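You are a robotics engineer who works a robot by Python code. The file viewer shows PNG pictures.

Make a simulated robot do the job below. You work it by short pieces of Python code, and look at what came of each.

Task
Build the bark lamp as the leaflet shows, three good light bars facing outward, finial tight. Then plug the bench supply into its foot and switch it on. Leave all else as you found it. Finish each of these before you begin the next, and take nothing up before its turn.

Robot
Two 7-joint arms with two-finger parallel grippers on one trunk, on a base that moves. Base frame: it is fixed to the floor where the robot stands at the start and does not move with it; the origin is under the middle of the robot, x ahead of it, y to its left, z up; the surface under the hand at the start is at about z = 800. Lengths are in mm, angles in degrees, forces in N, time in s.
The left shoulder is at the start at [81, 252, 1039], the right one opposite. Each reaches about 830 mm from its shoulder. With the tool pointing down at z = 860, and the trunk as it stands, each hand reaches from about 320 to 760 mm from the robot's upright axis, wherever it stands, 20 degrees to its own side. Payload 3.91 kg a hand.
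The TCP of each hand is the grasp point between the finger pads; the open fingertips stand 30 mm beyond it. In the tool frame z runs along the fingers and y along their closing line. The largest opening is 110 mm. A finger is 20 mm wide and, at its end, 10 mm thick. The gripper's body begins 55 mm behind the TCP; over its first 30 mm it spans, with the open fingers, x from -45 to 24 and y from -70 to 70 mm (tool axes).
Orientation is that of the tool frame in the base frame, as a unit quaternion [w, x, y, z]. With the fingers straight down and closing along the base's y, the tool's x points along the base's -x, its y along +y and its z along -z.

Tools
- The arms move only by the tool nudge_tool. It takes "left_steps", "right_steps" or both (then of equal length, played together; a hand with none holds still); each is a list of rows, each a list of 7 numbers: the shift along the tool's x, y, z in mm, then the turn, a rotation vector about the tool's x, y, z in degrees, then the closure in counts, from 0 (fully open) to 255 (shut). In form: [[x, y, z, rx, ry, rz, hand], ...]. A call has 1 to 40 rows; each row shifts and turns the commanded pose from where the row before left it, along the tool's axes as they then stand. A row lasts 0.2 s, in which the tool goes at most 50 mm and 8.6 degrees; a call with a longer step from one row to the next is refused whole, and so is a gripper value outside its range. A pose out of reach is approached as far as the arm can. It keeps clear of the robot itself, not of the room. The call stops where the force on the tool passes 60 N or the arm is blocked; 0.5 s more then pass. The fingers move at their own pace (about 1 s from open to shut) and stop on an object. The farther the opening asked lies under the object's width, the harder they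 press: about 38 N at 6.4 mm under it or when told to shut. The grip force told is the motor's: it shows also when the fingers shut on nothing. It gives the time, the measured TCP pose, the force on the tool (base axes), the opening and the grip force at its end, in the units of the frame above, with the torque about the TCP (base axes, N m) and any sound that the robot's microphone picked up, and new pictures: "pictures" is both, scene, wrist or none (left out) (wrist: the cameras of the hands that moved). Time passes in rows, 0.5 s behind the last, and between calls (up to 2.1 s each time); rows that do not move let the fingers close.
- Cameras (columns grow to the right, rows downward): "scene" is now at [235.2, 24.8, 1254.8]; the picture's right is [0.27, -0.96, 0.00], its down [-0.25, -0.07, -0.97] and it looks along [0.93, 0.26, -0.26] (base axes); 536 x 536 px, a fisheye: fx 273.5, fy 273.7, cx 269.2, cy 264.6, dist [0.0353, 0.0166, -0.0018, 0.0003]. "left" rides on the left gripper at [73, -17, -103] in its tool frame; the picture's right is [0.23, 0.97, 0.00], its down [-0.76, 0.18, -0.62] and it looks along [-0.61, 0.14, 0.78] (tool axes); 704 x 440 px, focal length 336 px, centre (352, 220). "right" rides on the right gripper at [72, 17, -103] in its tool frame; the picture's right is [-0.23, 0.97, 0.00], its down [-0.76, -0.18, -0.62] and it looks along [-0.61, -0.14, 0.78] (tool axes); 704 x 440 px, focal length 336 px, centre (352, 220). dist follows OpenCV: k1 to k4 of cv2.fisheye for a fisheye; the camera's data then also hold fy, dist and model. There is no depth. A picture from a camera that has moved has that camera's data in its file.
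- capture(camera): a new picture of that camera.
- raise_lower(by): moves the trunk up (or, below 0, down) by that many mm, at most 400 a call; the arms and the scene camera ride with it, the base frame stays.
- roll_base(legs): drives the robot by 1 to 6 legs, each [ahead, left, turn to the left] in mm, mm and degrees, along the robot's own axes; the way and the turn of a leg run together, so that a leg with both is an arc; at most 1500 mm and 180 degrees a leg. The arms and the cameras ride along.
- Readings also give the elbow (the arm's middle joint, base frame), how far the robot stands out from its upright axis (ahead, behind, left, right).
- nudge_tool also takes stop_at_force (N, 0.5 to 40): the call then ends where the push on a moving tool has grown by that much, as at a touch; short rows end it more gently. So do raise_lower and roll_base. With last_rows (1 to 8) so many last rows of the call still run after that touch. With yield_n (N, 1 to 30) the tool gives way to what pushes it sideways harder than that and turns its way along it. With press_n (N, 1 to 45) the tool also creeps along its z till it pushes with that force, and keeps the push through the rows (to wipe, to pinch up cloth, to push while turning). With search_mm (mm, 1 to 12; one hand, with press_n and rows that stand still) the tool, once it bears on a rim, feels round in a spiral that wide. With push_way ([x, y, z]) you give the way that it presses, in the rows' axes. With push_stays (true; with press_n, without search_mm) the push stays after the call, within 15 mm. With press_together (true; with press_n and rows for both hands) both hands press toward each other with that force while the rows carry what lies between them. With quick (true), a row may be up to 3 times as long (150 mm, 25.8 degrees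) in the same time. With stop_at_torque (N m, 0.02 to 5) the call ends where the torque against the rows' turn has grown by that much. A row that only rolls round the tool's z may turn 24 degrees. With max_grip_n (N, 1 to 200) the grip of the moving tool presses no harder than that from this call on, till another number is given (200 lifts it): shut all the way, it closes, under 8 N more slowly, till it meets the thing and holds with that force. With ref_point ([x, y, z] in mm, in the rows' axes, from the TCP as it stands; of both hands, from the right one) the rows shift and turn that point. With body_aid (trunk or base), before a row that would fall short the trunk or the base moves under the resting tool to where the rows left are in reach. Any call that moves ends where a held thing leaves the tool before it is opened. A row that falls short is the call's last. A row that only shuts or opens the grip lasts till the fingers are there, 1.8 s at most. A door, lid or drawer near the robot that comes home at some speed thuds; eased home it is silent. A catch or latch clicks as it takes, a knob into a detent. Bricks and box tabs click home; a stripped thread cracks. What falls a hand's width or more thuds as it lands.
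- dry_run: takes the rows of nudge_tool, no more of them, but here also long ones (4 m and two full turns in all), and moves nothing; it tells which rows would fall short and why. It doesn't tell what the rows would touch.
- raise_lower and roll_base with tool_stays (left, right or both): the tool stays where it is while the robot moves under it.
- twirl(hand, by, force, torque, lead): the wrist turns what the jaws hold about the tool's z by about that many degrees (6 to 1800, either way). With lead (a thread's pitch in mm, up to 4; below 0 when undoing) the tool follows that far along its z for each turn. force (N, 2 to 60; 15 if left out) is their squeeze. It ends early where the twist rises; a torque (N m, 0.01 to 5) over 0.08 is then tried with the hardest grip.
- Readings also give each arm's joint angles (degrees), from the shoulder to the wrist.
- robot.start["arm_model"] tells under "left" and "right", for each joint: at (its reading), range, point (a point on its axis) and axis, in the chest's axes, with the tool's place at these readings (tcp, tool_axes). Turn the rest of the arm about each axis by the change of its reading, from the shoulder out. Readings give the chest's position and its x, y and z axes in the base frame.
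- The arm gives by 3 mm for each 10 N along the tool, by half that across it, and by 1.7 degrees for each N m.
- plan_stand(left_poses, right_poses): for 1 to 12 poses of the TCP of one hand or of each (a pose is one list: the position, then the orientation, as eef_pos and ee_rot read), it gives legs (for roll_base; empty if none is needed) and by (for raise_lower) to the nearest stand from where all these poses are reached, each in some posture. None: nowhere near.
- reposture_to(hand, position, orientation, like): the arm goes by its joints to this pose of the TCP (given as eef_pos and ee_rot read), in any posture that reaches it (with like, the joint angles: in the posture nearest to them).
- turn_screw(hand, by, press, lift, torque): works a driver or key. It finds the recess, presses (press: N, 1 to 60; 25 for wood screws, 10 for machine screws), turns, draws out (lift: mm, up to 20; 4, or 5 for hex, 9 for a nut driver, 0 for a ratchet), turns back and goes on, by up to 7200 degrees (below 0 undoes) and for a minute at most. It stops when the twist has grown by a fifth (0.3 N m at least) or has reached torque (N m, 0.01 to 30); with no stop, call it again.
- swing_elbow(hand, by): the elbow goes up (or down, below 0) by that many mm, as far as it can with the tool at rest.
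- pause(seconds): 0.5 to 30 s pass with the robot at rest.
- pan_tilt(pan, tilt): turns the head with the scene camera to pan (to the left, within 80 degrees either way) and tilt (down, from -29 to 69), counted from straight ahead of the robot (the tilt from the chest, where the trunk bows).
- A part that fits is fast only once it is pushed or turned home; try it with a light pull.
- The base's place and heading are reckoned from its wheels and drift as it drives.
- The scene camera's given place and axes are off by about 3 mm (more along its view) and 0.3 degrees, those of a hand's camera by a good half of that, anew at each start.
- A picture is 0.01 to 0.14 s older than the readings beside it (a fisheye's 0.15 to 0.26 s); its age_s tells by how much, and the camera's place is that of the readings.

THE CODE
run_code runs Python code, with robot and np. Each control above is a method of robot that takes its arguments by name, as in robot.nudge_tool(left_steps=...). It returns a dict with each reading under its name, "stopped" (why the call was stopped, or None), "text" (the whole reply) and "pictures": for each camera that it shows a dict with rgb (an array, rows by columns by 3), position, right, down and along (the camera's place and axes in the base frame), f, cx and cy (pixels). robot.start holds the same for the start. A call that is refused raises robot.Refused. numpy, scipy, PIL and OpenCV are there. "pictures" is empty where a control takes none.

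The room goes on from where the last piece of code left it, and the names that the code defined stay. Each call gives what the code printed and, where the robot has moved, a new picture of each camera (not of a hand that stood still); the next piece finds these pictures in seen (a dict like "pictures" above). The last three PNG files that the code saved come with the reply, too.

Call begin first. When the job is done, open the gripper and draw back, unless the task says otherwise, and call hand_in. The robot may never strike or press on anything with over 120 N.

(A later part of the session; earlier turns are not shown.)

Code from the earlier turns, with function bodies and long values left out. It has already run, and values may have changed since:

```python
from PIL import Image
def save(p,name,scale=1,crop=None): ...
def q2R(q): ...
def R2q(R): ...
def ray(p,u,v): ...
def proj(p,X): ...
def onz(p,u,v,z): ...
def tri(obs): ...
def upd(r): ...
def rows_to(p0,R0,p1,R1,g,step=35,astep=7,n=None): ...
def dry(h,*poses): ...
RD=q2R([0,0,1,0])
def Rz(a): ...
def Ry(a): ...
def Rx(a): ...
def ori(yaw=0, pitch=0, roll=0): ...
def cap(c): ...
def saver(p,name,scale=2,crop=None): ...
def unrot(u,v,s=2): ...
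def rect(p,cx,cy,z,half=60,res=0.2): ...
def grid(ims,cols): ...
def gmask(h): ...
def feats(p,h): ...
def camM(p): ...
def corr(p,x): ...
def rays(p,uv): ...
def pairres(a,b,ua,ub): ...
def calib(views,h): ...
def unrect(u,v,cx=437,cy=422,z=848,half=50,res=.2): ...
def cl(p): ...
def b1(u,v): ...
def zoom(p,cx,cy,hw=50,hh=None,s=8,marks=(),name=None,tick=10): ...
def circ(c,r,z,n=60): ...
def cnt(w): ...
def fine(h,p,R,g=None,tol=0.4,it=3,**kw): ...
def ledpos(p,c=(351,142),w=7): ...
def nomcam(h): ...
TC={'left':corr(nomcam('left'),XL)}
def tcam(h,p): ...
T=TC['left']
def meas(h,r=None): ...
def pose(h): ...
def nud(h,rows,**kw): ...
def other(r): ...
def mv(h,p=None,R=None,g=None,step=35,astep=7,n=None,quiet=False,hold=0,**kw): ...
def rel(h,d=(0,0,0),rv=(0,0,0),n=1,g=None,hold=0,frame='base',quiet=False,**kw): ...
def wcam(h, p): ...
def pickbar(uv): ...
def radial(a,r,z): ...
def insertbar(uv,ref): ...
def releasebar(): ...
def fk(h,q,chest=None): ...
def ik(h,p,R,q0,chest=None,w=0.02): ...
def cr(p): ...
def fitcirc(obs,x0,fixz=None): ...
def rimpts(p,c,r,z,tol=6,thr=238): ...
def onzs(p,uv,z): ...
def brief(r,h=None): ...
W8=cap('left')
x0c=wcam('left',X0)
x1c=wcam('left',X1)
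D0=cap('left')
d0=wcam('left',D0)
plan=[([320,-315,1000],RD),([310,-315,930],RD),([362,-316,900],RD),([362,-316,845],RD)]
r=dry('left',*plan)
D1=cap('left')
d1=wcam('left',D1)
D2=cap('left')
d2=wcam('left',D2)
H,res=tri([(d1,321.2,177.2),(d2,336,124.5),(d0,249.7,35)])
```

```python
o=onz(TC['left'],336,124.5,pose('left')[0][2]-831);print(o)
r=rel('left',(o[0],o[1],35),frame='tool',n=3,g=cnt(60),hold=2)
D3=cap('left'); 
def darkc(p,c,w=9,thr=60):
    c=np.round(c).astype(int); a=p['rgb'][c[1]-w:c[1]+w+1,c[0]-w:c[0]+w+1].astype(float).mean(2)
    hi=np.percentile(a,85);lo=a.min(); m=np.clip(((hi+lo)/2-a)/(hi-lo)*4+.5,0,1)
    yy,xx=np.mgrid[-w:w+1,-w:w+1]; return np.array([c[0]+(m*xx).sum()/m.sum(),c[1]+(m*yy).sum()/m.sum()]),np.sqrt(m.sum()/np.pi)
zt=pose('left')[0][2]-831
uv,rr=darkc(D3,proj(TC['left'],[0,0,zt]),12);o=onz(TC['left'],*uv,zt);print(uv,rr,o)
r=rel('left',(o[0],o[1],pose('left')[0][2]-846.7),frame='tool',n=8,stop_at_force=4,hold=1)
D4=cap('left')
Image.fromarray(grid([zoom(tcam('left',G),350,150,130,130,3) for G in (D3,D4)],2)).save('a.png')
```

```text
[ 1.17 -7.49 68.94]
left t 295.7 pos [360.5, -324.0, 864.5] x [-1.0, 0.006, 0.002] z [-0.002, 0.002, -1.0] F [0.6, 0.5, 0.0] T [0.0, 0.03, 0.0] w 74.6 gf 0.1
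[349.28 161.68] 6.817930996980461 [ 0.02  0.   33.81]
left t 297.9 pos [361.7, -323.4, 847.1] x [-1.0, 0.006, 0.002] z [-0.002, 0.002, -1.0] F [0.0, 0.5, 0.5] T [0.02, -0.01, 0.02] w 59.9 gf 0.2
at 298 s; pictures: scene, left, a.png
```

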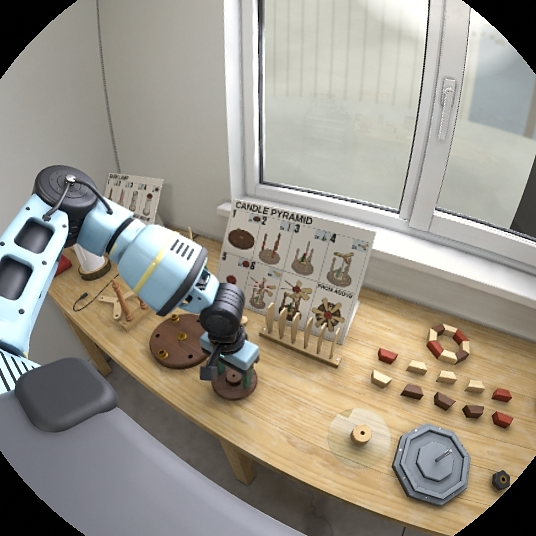

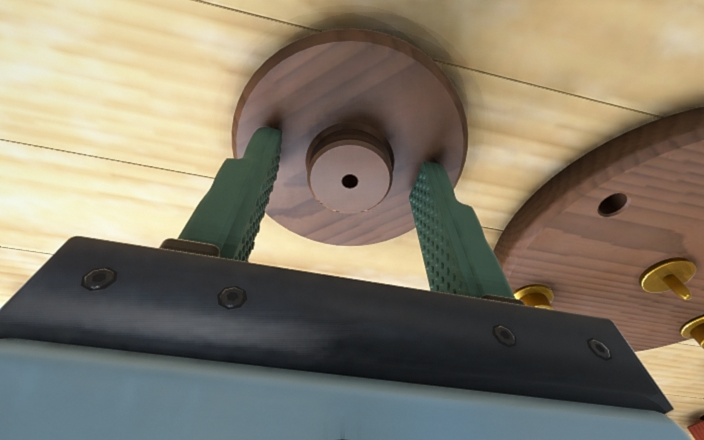

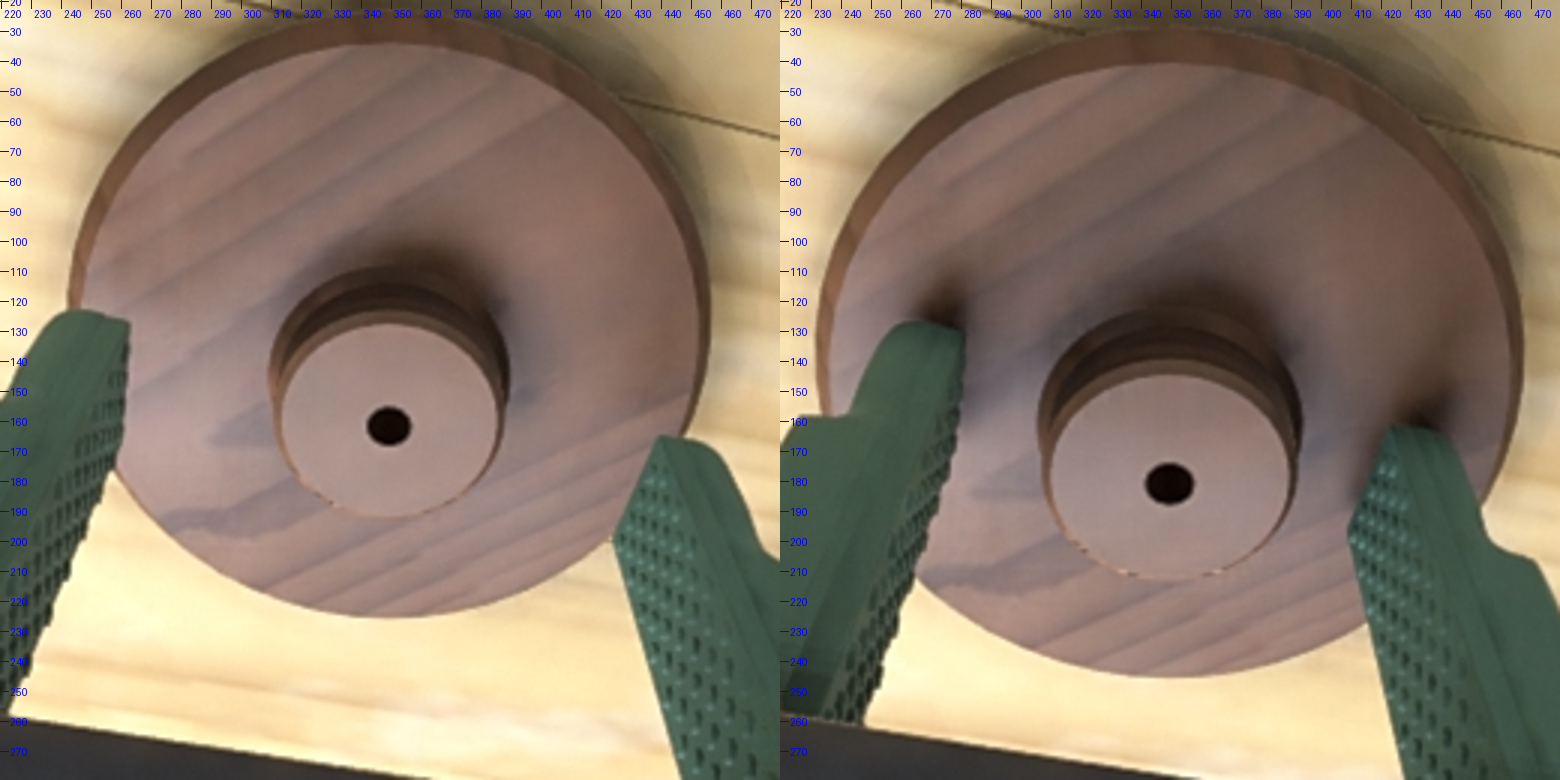

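```python
r=rel('left',(0,0,1.0),hold=0,quiet=True)
r=rel('left',g=255,max_grip_n=32,hold=3)
D5=cap('left')
r=rel('left',(0,0,40),n=5,hold=2)
D6=cap('left')
for D in (D4,D5,D6): print(darkc(D,(349,181),13))
Image.fromarray(grid([zoom(tcam('left',G),350,150,130,130,3) for G in (D5,D6)],2)).save('a.png')
```

```text
left t 300.2 pos [361.8, -324.4, 848.0] x [-1.0, 0.006, 0.002] z [-0.002, 0.002, -1.0] F [0.5, -0.3, -0.3] T [0.03, -0.02, 0.02] w 34.5 gf 30.2
left t 301.7 pos [361.0, -324.0, 888.3] x [-1.0, 0.006, 0.002] z [-0.002, 0.0, -1.0] F [-0.7, -0.1, 0.3] T [0.0, 0.02, -0.03] w 34.5 gf 29.4
(array([349.45, 180.84]), np.float64(7.442466029969995))
(array([348.59, 179.51]), np.float64(7.476321584295505))
(array([348.59, 179.53]), np.float64(7.452351983277528))
at 302 s; pictures: scene, left, a.png
```

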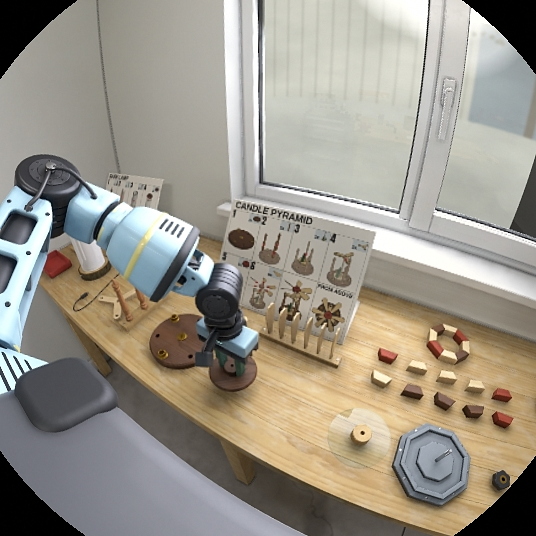

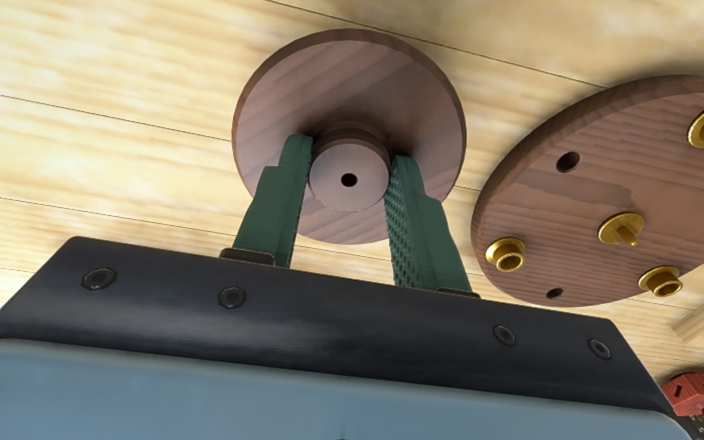

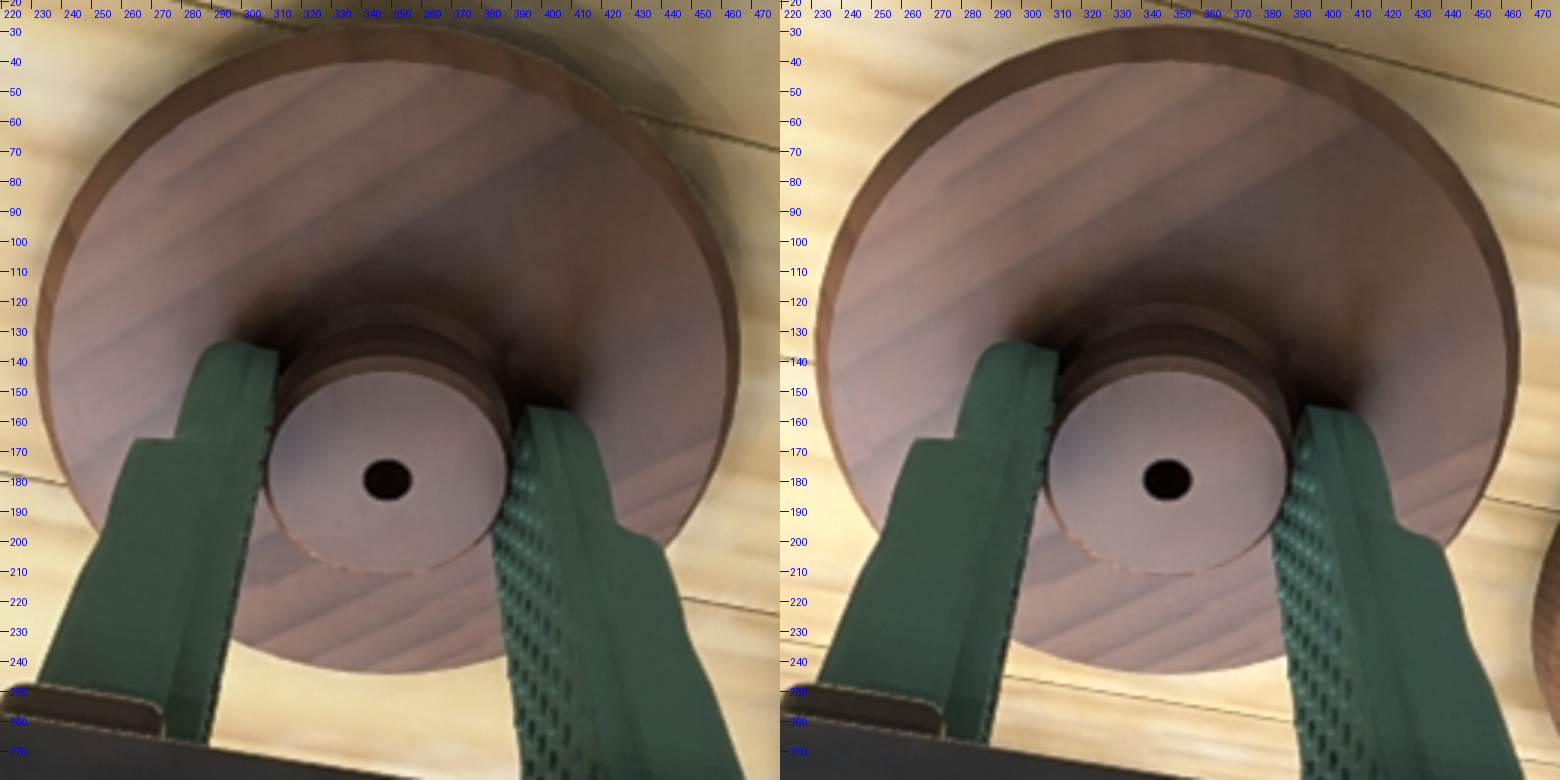

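```python
plan=[([360,-320,1000],RD),([345,-240,1130],RD)]
r=dry('left',*plan); assert 'every row' in r['text']
for p,R in plan: mv('left',p,R,step=20,quiet=True)
r=other(robot.roll_base(legs=[[0,600,0],[60,0,0]])); brief(r,'left'); print(r['robot x, y, heading'],r['left_joint angles'])
r=upd(robot.pan_tilt(pan=50,tilt=30))
plan=[([400,500,1120],RD),([440,500,1090],RD)]
r=dry('left',*plan); assert 'every row' in r['text']
for p,R in plan: mv('left',p,R,step=20,hold=1)
E0=cap('left'); e0=wcam('left',E0); print(darkc(E0,(349,181),13))
_=zoom(e0,200,110,110,110,5,name='a.png')
```

```text
every row is in reach
left t 312.5 pos [402.0, 375.1, 1130.4] x [-1.0, -0.002, -0.004] z [0.004, -0.004, -1.0] F [-0.1, -0.4, -0.8] T [-0.02, -0.04, 0.03] w 34.5 gf 29.5
[0.3, 13.7, 0.1] [-3.2, 117.3, 41.2, 114.8, 116.5, -89.5, 40.5]
every row is in reach
left t 315.7 pos [399.0, 501.2, 1120.1] x [-1.0, -0.004, 0.004] z [-0.004, 0.002, -1.0] F [-0.2, 0.6, 0.2] T [0.0, -0.01, 0.0] w 34.5 gf 29.9
left t 316.8 pos [441.3, 500.7, 1090.9] x [-1.0, -0.004, 0.002] z [-0.002, 0.002, -1.0] F [0.2, -0.1, -0.2] T [0.0, 0.02, 0.01] w 34.5 gf 29.9
(array([348.53, 179.5 ]), np.float64(7.569932109161042))
at 317 s; pictures: scene, right, left, a.png
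```

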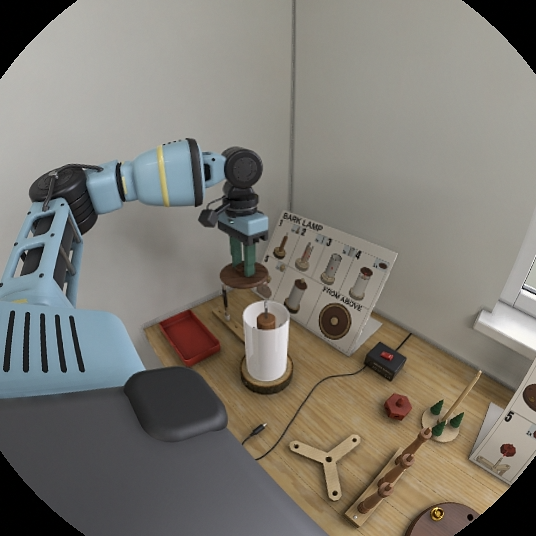

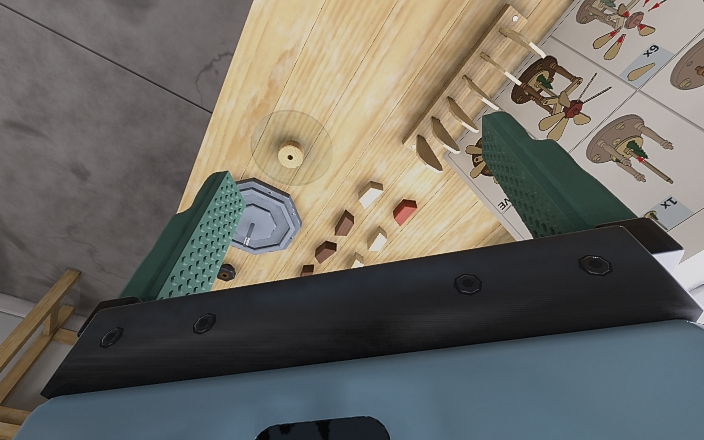

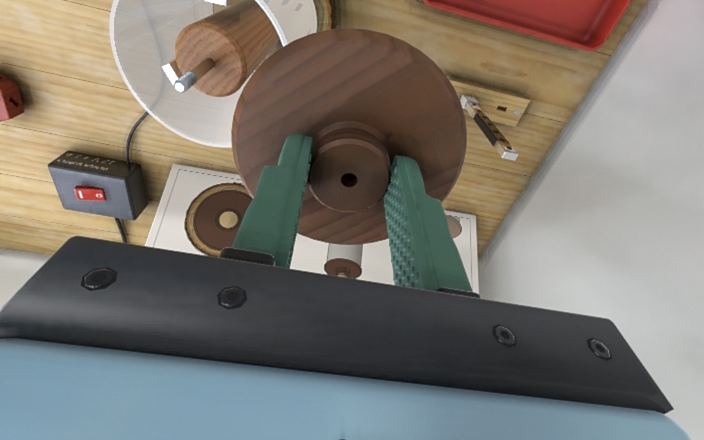

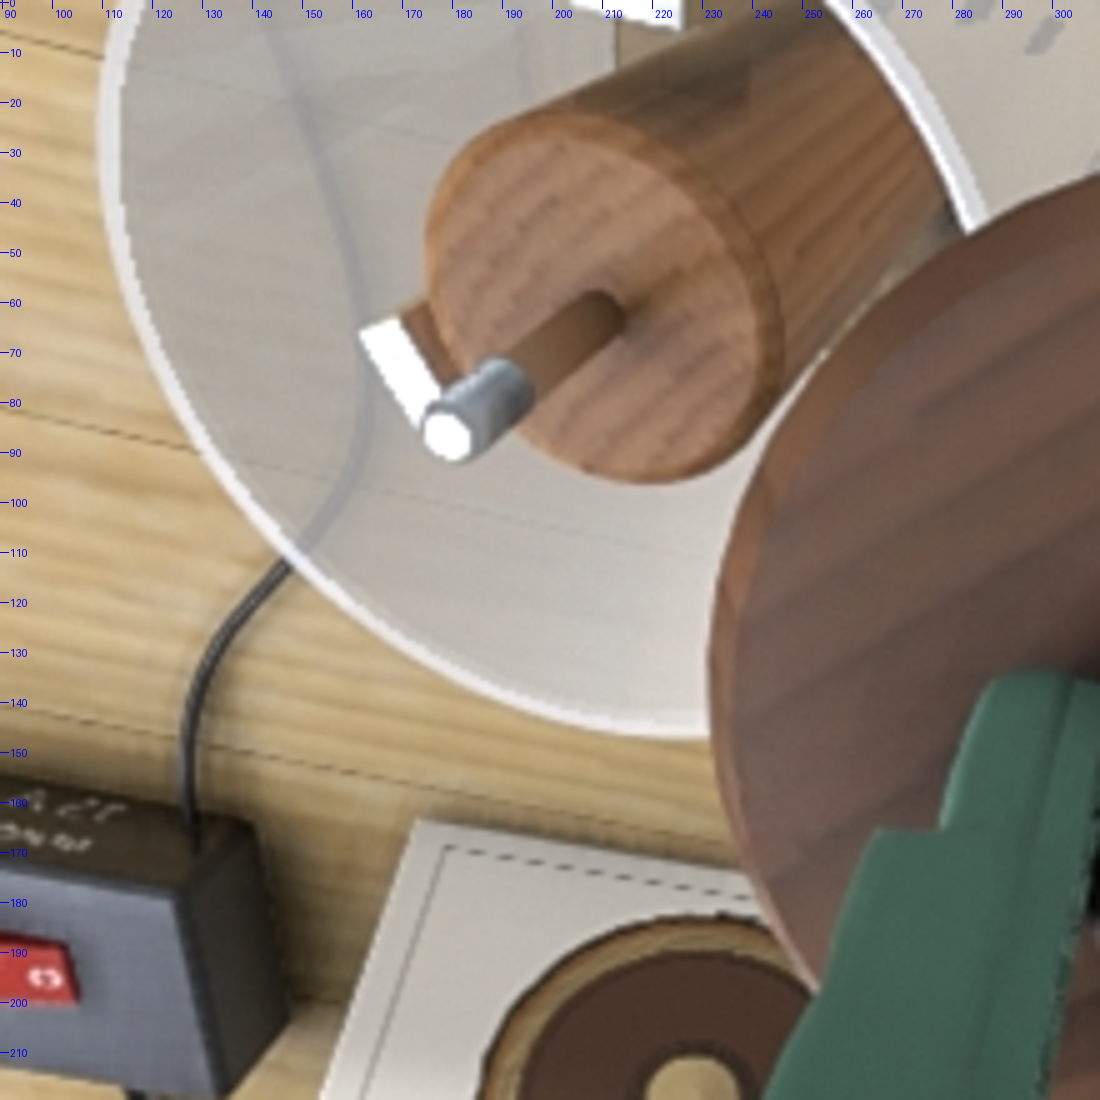

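```python
a=onz(e0,179.2,86.7,1027);print(a)
mv('left',[441,a[1]-80,1090],RD,step=20,hold=2)
E1=cap('left'); e1=wcam('left',E1)
u,v=proj(e1,a);_=zoom(e1,u,v,50,50,10,marks=[a],name='a.png')
```

```text
[ 434.63  416.28 1027.  ]
left t 319.2 pos [439.1, 336.3, 1089.0] x [-1.0, -0.004, 0.004] z [-0.004, 0.002, -1.0] F [0.4, 0.5, -0.5] T [0.02, 0.03, -0.03] w 34.5 gf 29.7
at 319 s; pictures: scene, left, a.png
```

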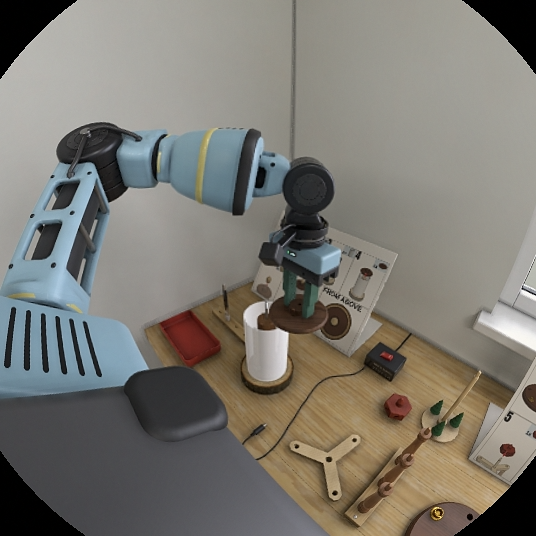

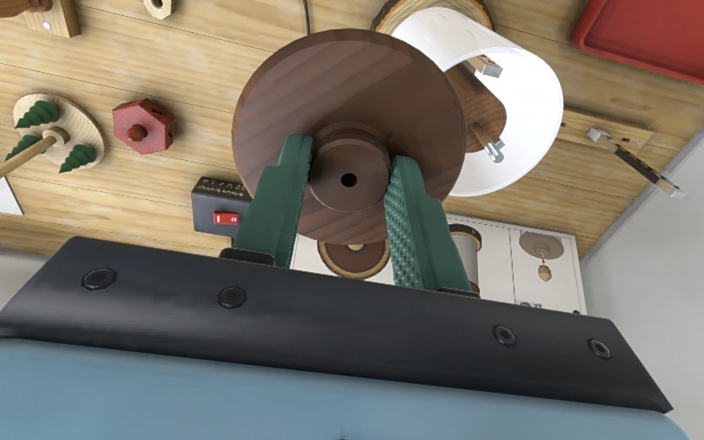

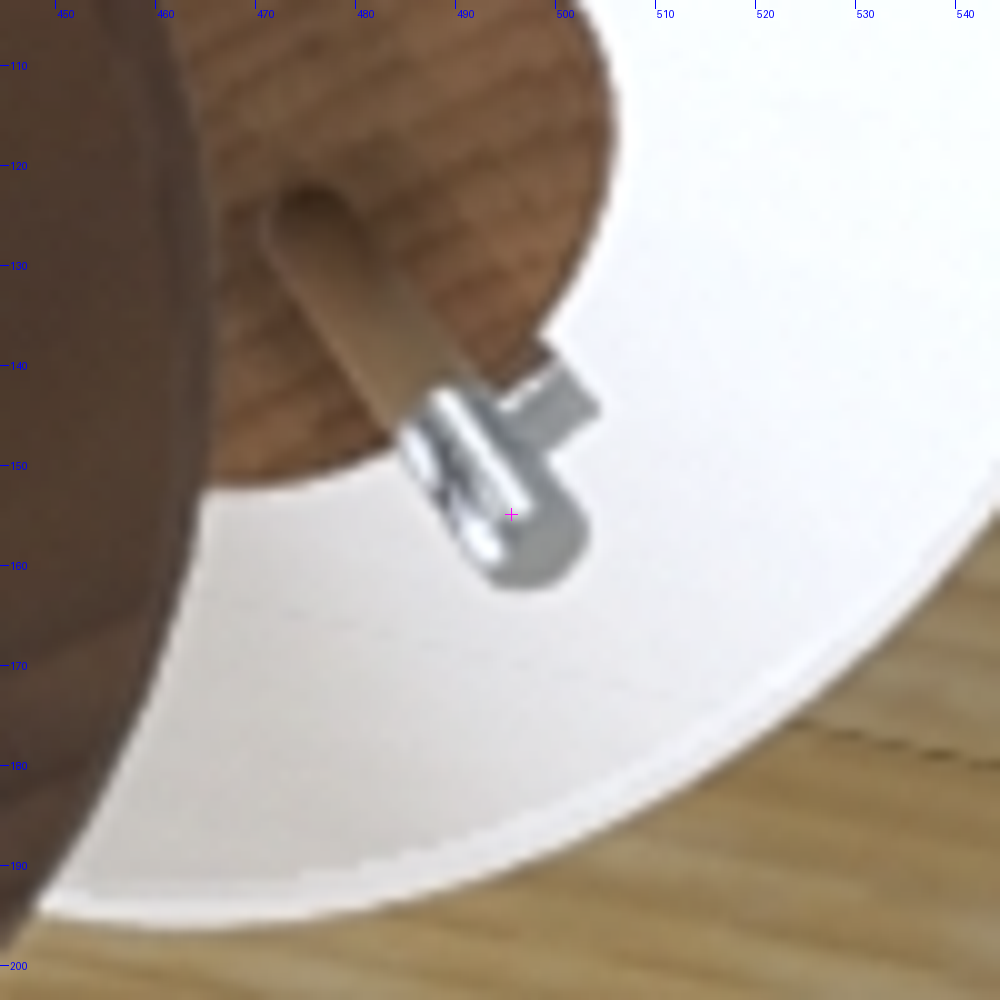

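```python
RT,res=tri([(e0,179.2,86.7),(e1,497.7,157.8)]);print(RT,res)
hole=onz(T,348.55,179.5,17);print('hole in tool',hole)
print('disc',fitcirc([(T,[(235.5,135),(462,140),(349,40),(349,244),(270,68),(430,70)])],[0,0,50,33]))
C=RT[:2].copy()
tg=np.r_[C-(RD@hole)[:2],1085]
mv('left',tg,RD,step=15,hold=2)
r=rel('left',(0,0,-48),n=30,stop_at_force=3)
r=rel('left',hold=2)
E2=cap('left'); print(darkc(E2,(349,181),13))
_=zoom(tcam('left',E2),350,150,130,130,4,name='a.png')
```

```text
[ 434.52  416.96 1028.9 ] [array([-0.1,  1.4]), array([ 0.4, -1.1])]
hole in tool [ 0.95 -0.48 17.  ]
disc (array([  72.7 ,  -15.71,    0.  , -101.24]), array([ 0.,  0., -0., -0., -0.,  0.]))
left t 321.0 pos [436.6, 417.8, 1085.1] x [-1.0, 0.004, -0.002] z [0.002, 0.006, -1.0] F [-0.6, -0.3, -0.5] T [0.03, -0.02, 0.02] w 34.5 gf 30.4
left t 323.1 pos [435.7, 417.9, 1076.8] x [-1.0, 0.002, 0.0] z [0.0, 0.004, -1.0] F [-0.4, 0.0, 0.0] T [0.0, 0.02, 0.0] w 34.4 gf 29.6
  STOPPED stopped in row 8 (left hand): the force on the tool changed by as much as was asked; the commanded pose now lies on the row's line, as far along as the tool got
left t 323.8 pos [435.8, 418.0, 1077.0] x [-1.0, 0.002, 0.0] z [0.0, 0.004, -1.0] F [-0.5, 0.1, -1.0] T [0.0, 0.04, 0.0] w 34.4 gf 30.3
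(array([348.52, 179.55]), np.float64(7.535923229991866))
at 324 s; pictures: scene, left, a.png
```

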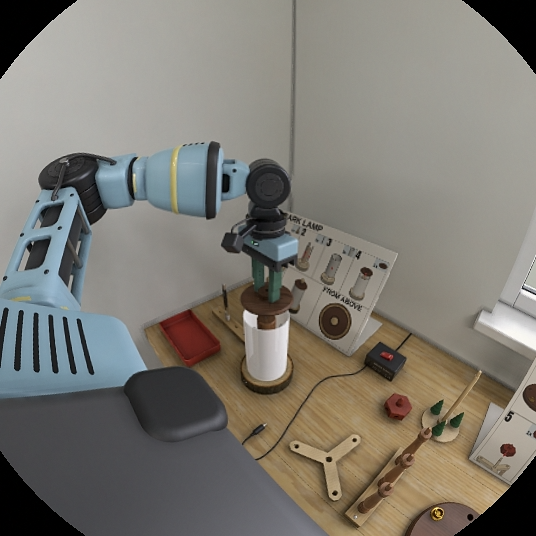

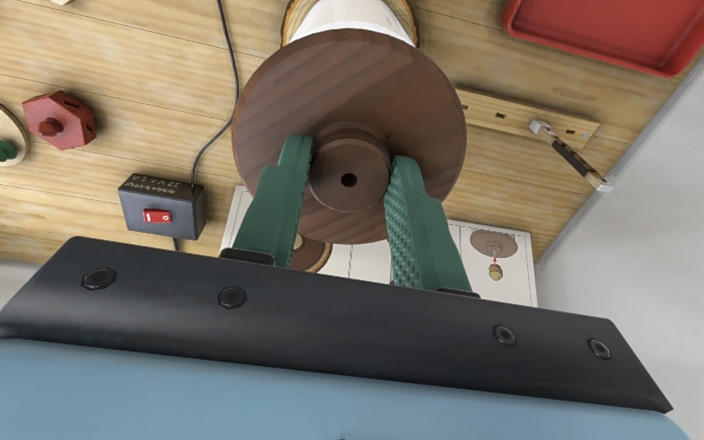

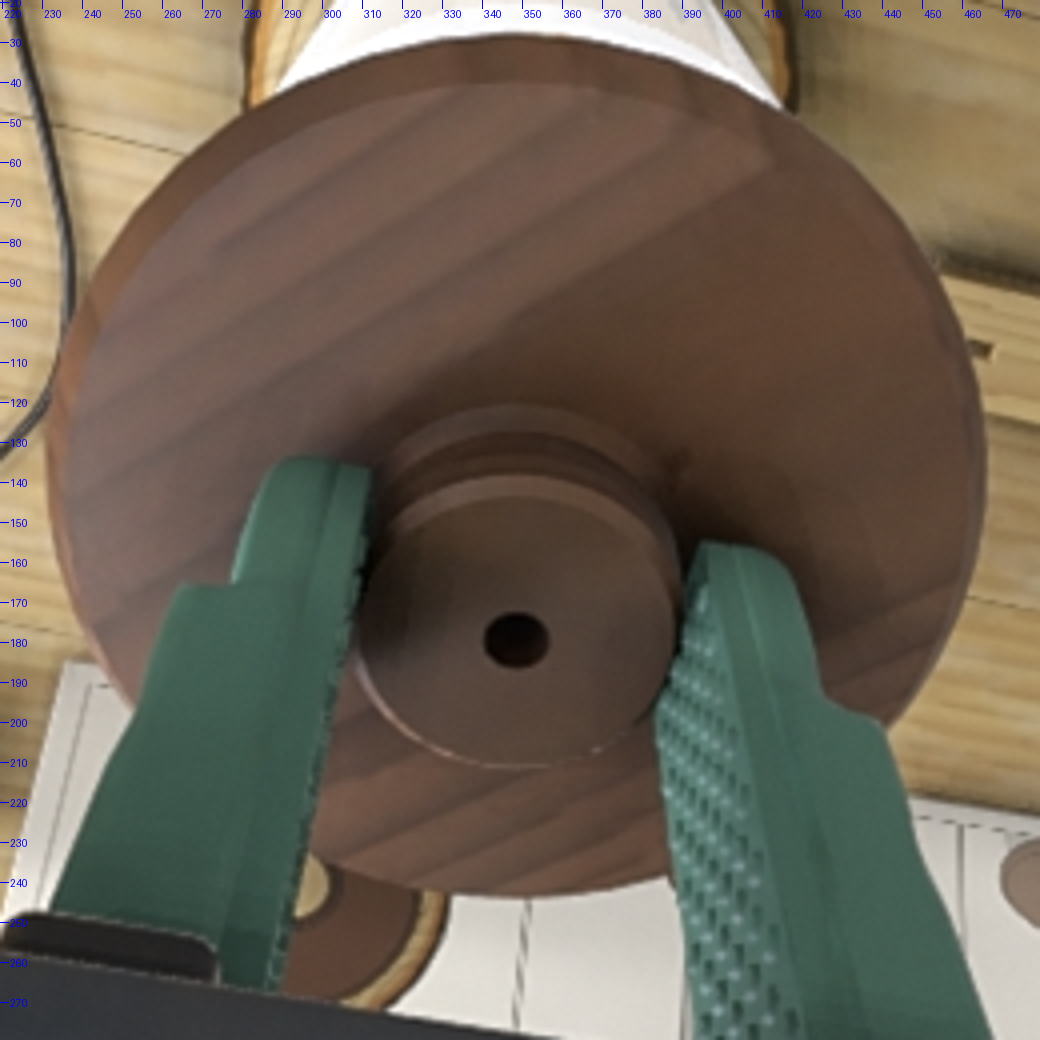

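```python
r=rel('left',(0,0,2),hold=1)
pts=[(236,135),(462.3,140),(349,39.8),(349,244),(270,71),(430,70)]
for z in (32,33,34,35): print(z,fitcirc([(T,pts)],[0,0,50,33],fixz=z))
print(onz(T,349.45,180.84,16.1),onz(T,348.55,179.5,17.1),onz(T,349.28,161.68,33.5))
print('W8 rod',onz(T,349.5,150.2,1074.3-1028.9))
E3=cap('left')
Image.fromarray(grid([zoom(tcam('left',G),350,40,90,40,8) for G in (W8,E3)],1)).save('a.png')
```

```text
left t 324.3 pos [435.4, 417.6, 1077.3] x [-1.0, 0.002, 0.0] z [0.0, 0.004, -1.0] F [-0.6, -1.0, -0.2] T [-0.04, -0.05, 0.02] w 34.4 gf 30.3
32 (array([ 0.41,  0.12, 49.35, 33.  ]), array([ 0.38,  0.02, -0.  , -0.12, -0.42,  0.14]))
33 (array([-0.13,  0.24, 49.72, 33.  ]), array([ 0.38,  0.02, -0.  , -0.12, -0.42,  0.14]))
34 (array([-0.68,  0.36, 50.09, 33.  ]), array([ 0.38,  0.02, -0.  , -0.12, -0.42,  0.14]))
35 (array([-1.22,  0.48, 50.46, 33.  ]), array([ 0.39,  0.02, -0.  , -0.12, -0.43,  0.14]))
[ 0.95 -0.1  16.1 ] [ 0.89 -0.47 17.1 ] [ 0.19 -0.03 33.5 ]
W8 rod [-0.15  0.13 45.4 ]
at 324 s; pictures: scene, a.png
```

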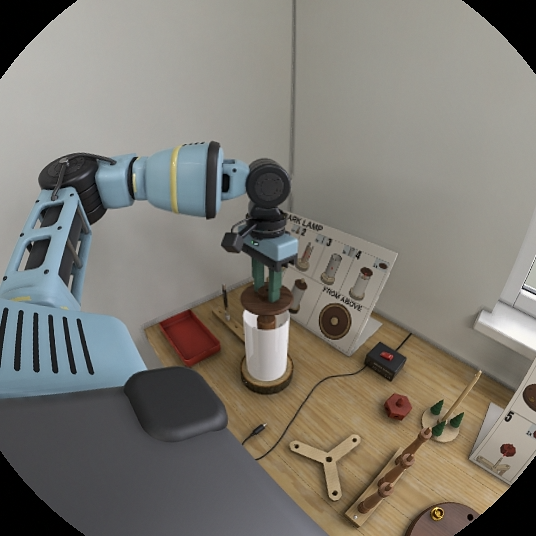

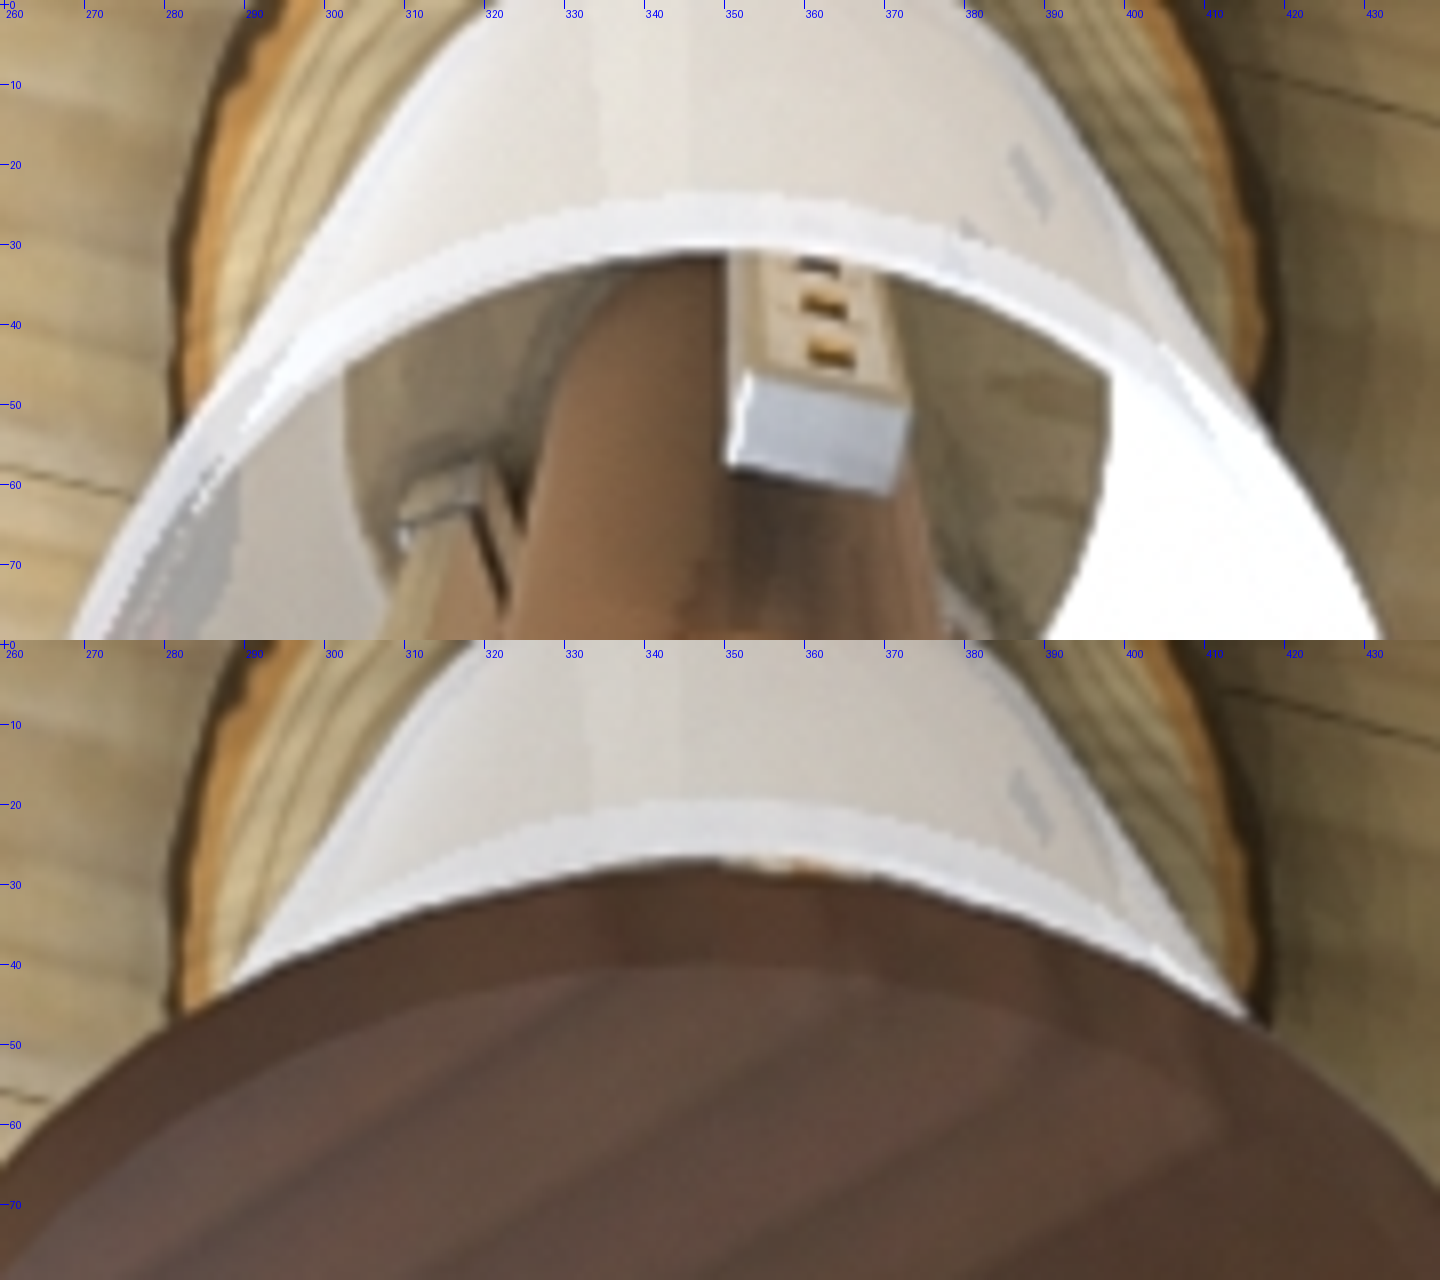

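```python
print(onz(T,351,23.2,1074.3-995.5),onz(T,351,30.3,1074.3-995.5))
for z in (1077.3,1078,1079): print(z,onz(T,351,19.4,z-995.5),onz(T,351,26.3,z-995.5))
print(pose('left')[0], E3['position']-(pose('left')[1]@nomcam('left')['position']), W8['position']-RD@nomcam('left')['position'])
```

```text
[47.06 -9.56 78.8 ] [44.2  -8.92 78.8 ]
1077.3 [48.16 -9.79 81.8 ] [45.37 -9.17 81.8 ]
1078 [48.07 -9.77 82.5 ] [45.27 -9.15 82.5 ]
1079 [47.93 -9.74 83.5 ] [45.12 -9.11 83.5 ]
[ 435.63  417.83 1078.39] [ 435.75  418.09 1078.07] [ 440.2  413.9 1074. ]
at 324 s; pictures: none, as the robot has not moved
```

```python
r=rel('left',(-1.0,-0.4,1),hold=2,quiet=True)
r=rel('left',(0,0,-46),n=30,stop_at_force=3)
r=rel('left',hold=2)
E4=cap('left')
_=zoom(tcam('left',E4),350,130,130,130,4,name='a.png')
```

```text
left t 326.4 pos [435.3, 417.4, 1075.9] x [-1.0, 0.002, 0.0] z [0.0, 0.004, -1.0] F [0.7, 0.6, 0.1] T [0.0, 0.0, 0.01] w 34.4 gf 30.0
  STOPPED stopped in row 4 (left hand): the force on the tool changed by as much as was asked; the commanded pose now lies on the row's line, as far along as the tool got
left t 327.0 pos [435.4, 417.4, 1076.0] x [-1.0, 0.002, 0.0] z [0.0, 0.004, -1.0] F [0.3, 0.1, -0.2] T [-0.03, 0.05, 0.0] w 34.4 gf 29.4
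at 327 s; pictures: scene, a.png
```

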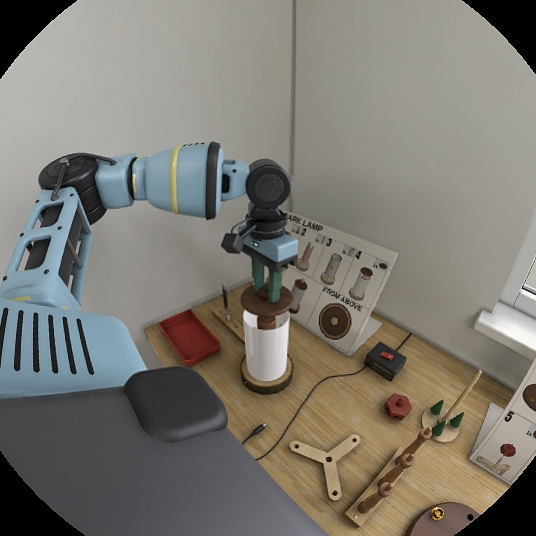

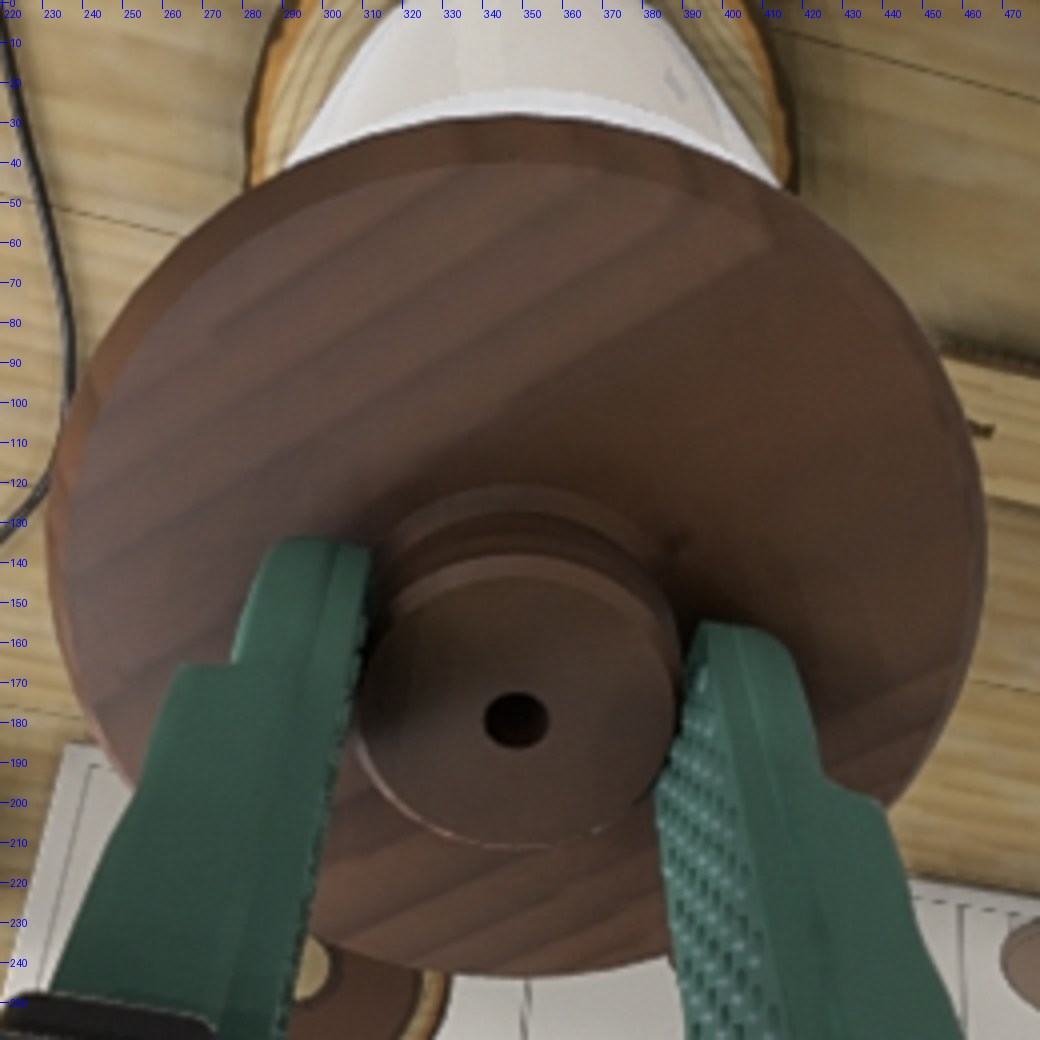

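```python
r=nud('left',[[0,0,0,0,0,0,255]]*5,press_n=6,search_mm=3); brief(r,'left')
E5=cap('left')
_=zoom(tcam('left',E5),350,130,130,130,4,name='a.png')
```

```text
left t 347.6 pos [431.9, 418.1, 1036.7] x [-1.0, 0.004, -0.008] z [0.008, -0.002, -1.0] F [3.2, -3.0, 5.2] T [-0.04, -0.09, 0.05] w 34.4 gf 29.9
  | the left tool went since the first touch: [-1.8, 0.4, -0.3]
at 348 s; pictures: scene, left, a.png
```

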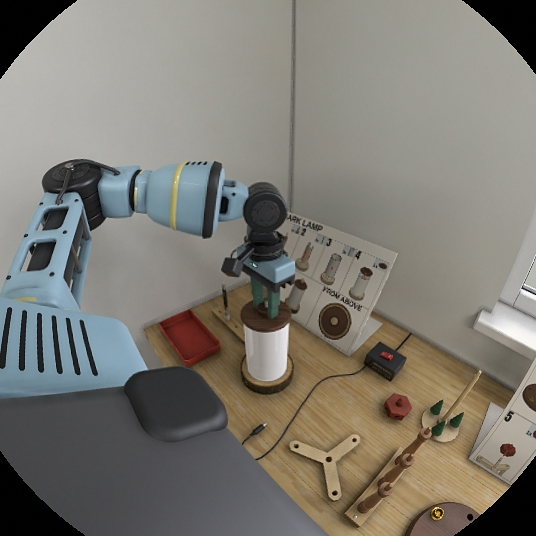

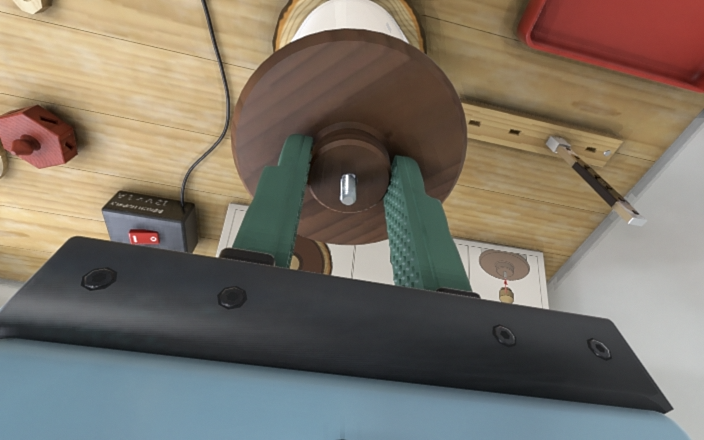

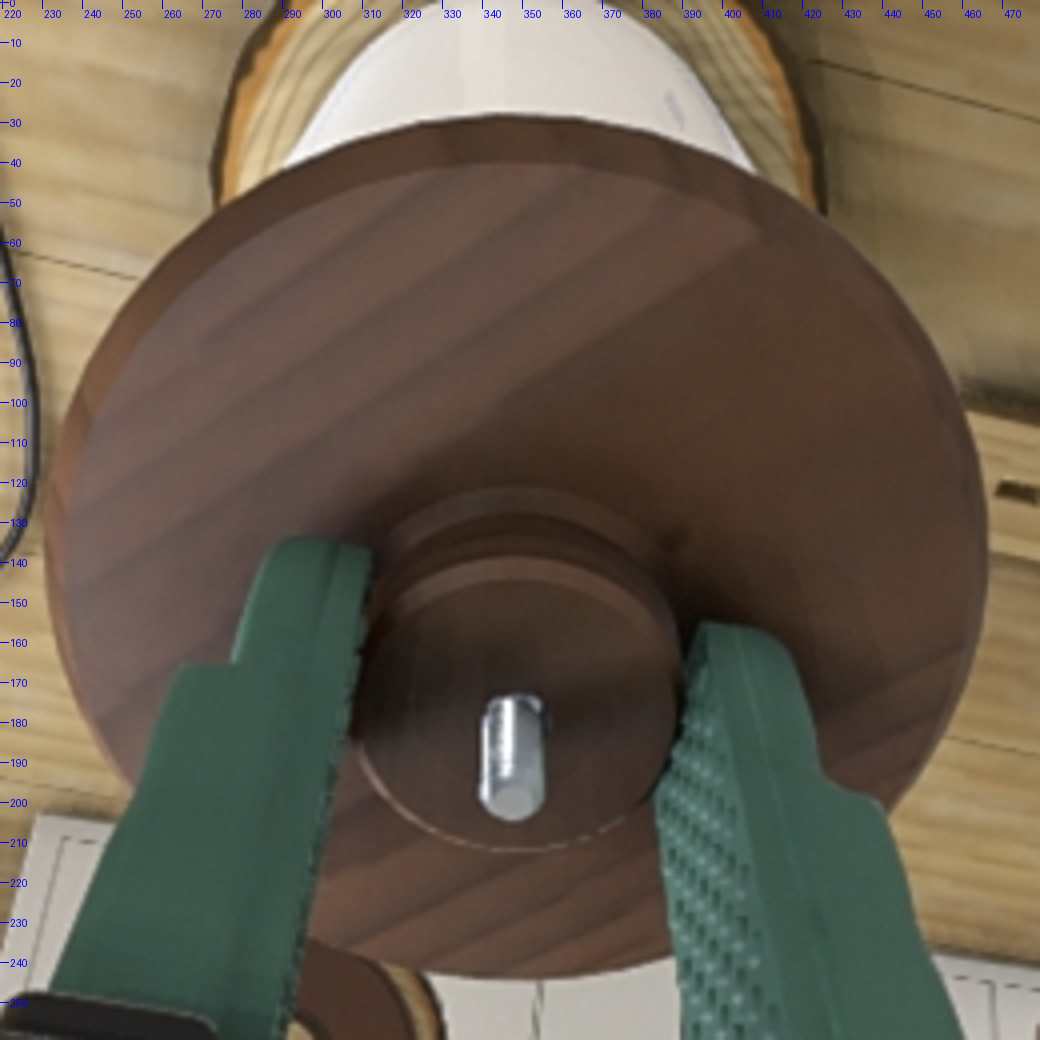

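```python
r=rel('left',(2.0,-1.0,0),n=2,hold=2)
r=rel('left',(0,0,-2.5),n=2,hold=2,stop_at_force=12)
r=rel('left',(0,0,4.5),n=2,hold=2)
r=rel('left',g=cnt(60),hold=1)
r=rel('left',(0,0,40),n=4,hold=1)
E6=cap('left'); e6=wcam('left',E6)
mv('left',[345,C[1]+10,1075],RD,0,step=15,quiet=True)
mv('left',[335,C[1]+10,1045],ori(0,35),step=15,hold=2)
E7=cap('left'); e7=wcam('left',E7)
saver(E7,'a.png',4,(180,0,520,280))
```

```text
left t 348.5 pos [433.8, 418.5, 1036.0] x [-1.0, -0.002, -0.002] z [0.002, 0.002, -1.0] F [2.5, -1.2, 3.2] T [0.03, 0.04, 0.07] w 34.4 gf 29.2
left t 349.5 pos [433.8, 418.4, 1035.9] x [-1.0, -0.002, -0.006] z [0.006, 0.004, -1.0] F [1.8, 0.2, 10.0] T [-0.02, 0.02, 0.01] w 34.4 gf 30.1
left t 350.4 pos [433.7, 418.6, 1036.0] x [-1.0, -0.002, -0.006] z [0.006, 0.004, -1.0] F [2.3, -1.3, 1.4] T [0.01, -0.09, 0.01] w 34.4 gf 29.4
left t 351.4 pos [433.8, 418.5, 1036.0] x [-1.0, -0.002, 0.002] z [-0.002, 0.006, -1.0] F [1.0, -0.2, 0.8] T [0.02, -0.02, 0.02] w 60.4 gf 0.1
left t 352.8 pos [433.4, 417.1, 1076.2] x [-1.0, -0.002, -0.0] z [-0.0, 0.006, -1.0] F [0.4, 0.5, -1.1] T [-0.01, 0.0, -0.02] w 60.4 gf 0.1
left t 355.6 pos [336.9, 427.2, 1051.5] x [-0.883, 0.001, -0.47] z [0.47, -0.002, -0.883] F [0.9, -0.8, -0.3] T [-0.01, -0.01, 0.01] w 109.9 gf 0.1
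  | left hand out of reach, approached as far as the arm can: row 5 (row 5: joint 4 at its end (1 is at the shoulder); short by 7.0 mm and 7.0 degrees)
at 356 s; pictures: scene, left, a.png
```

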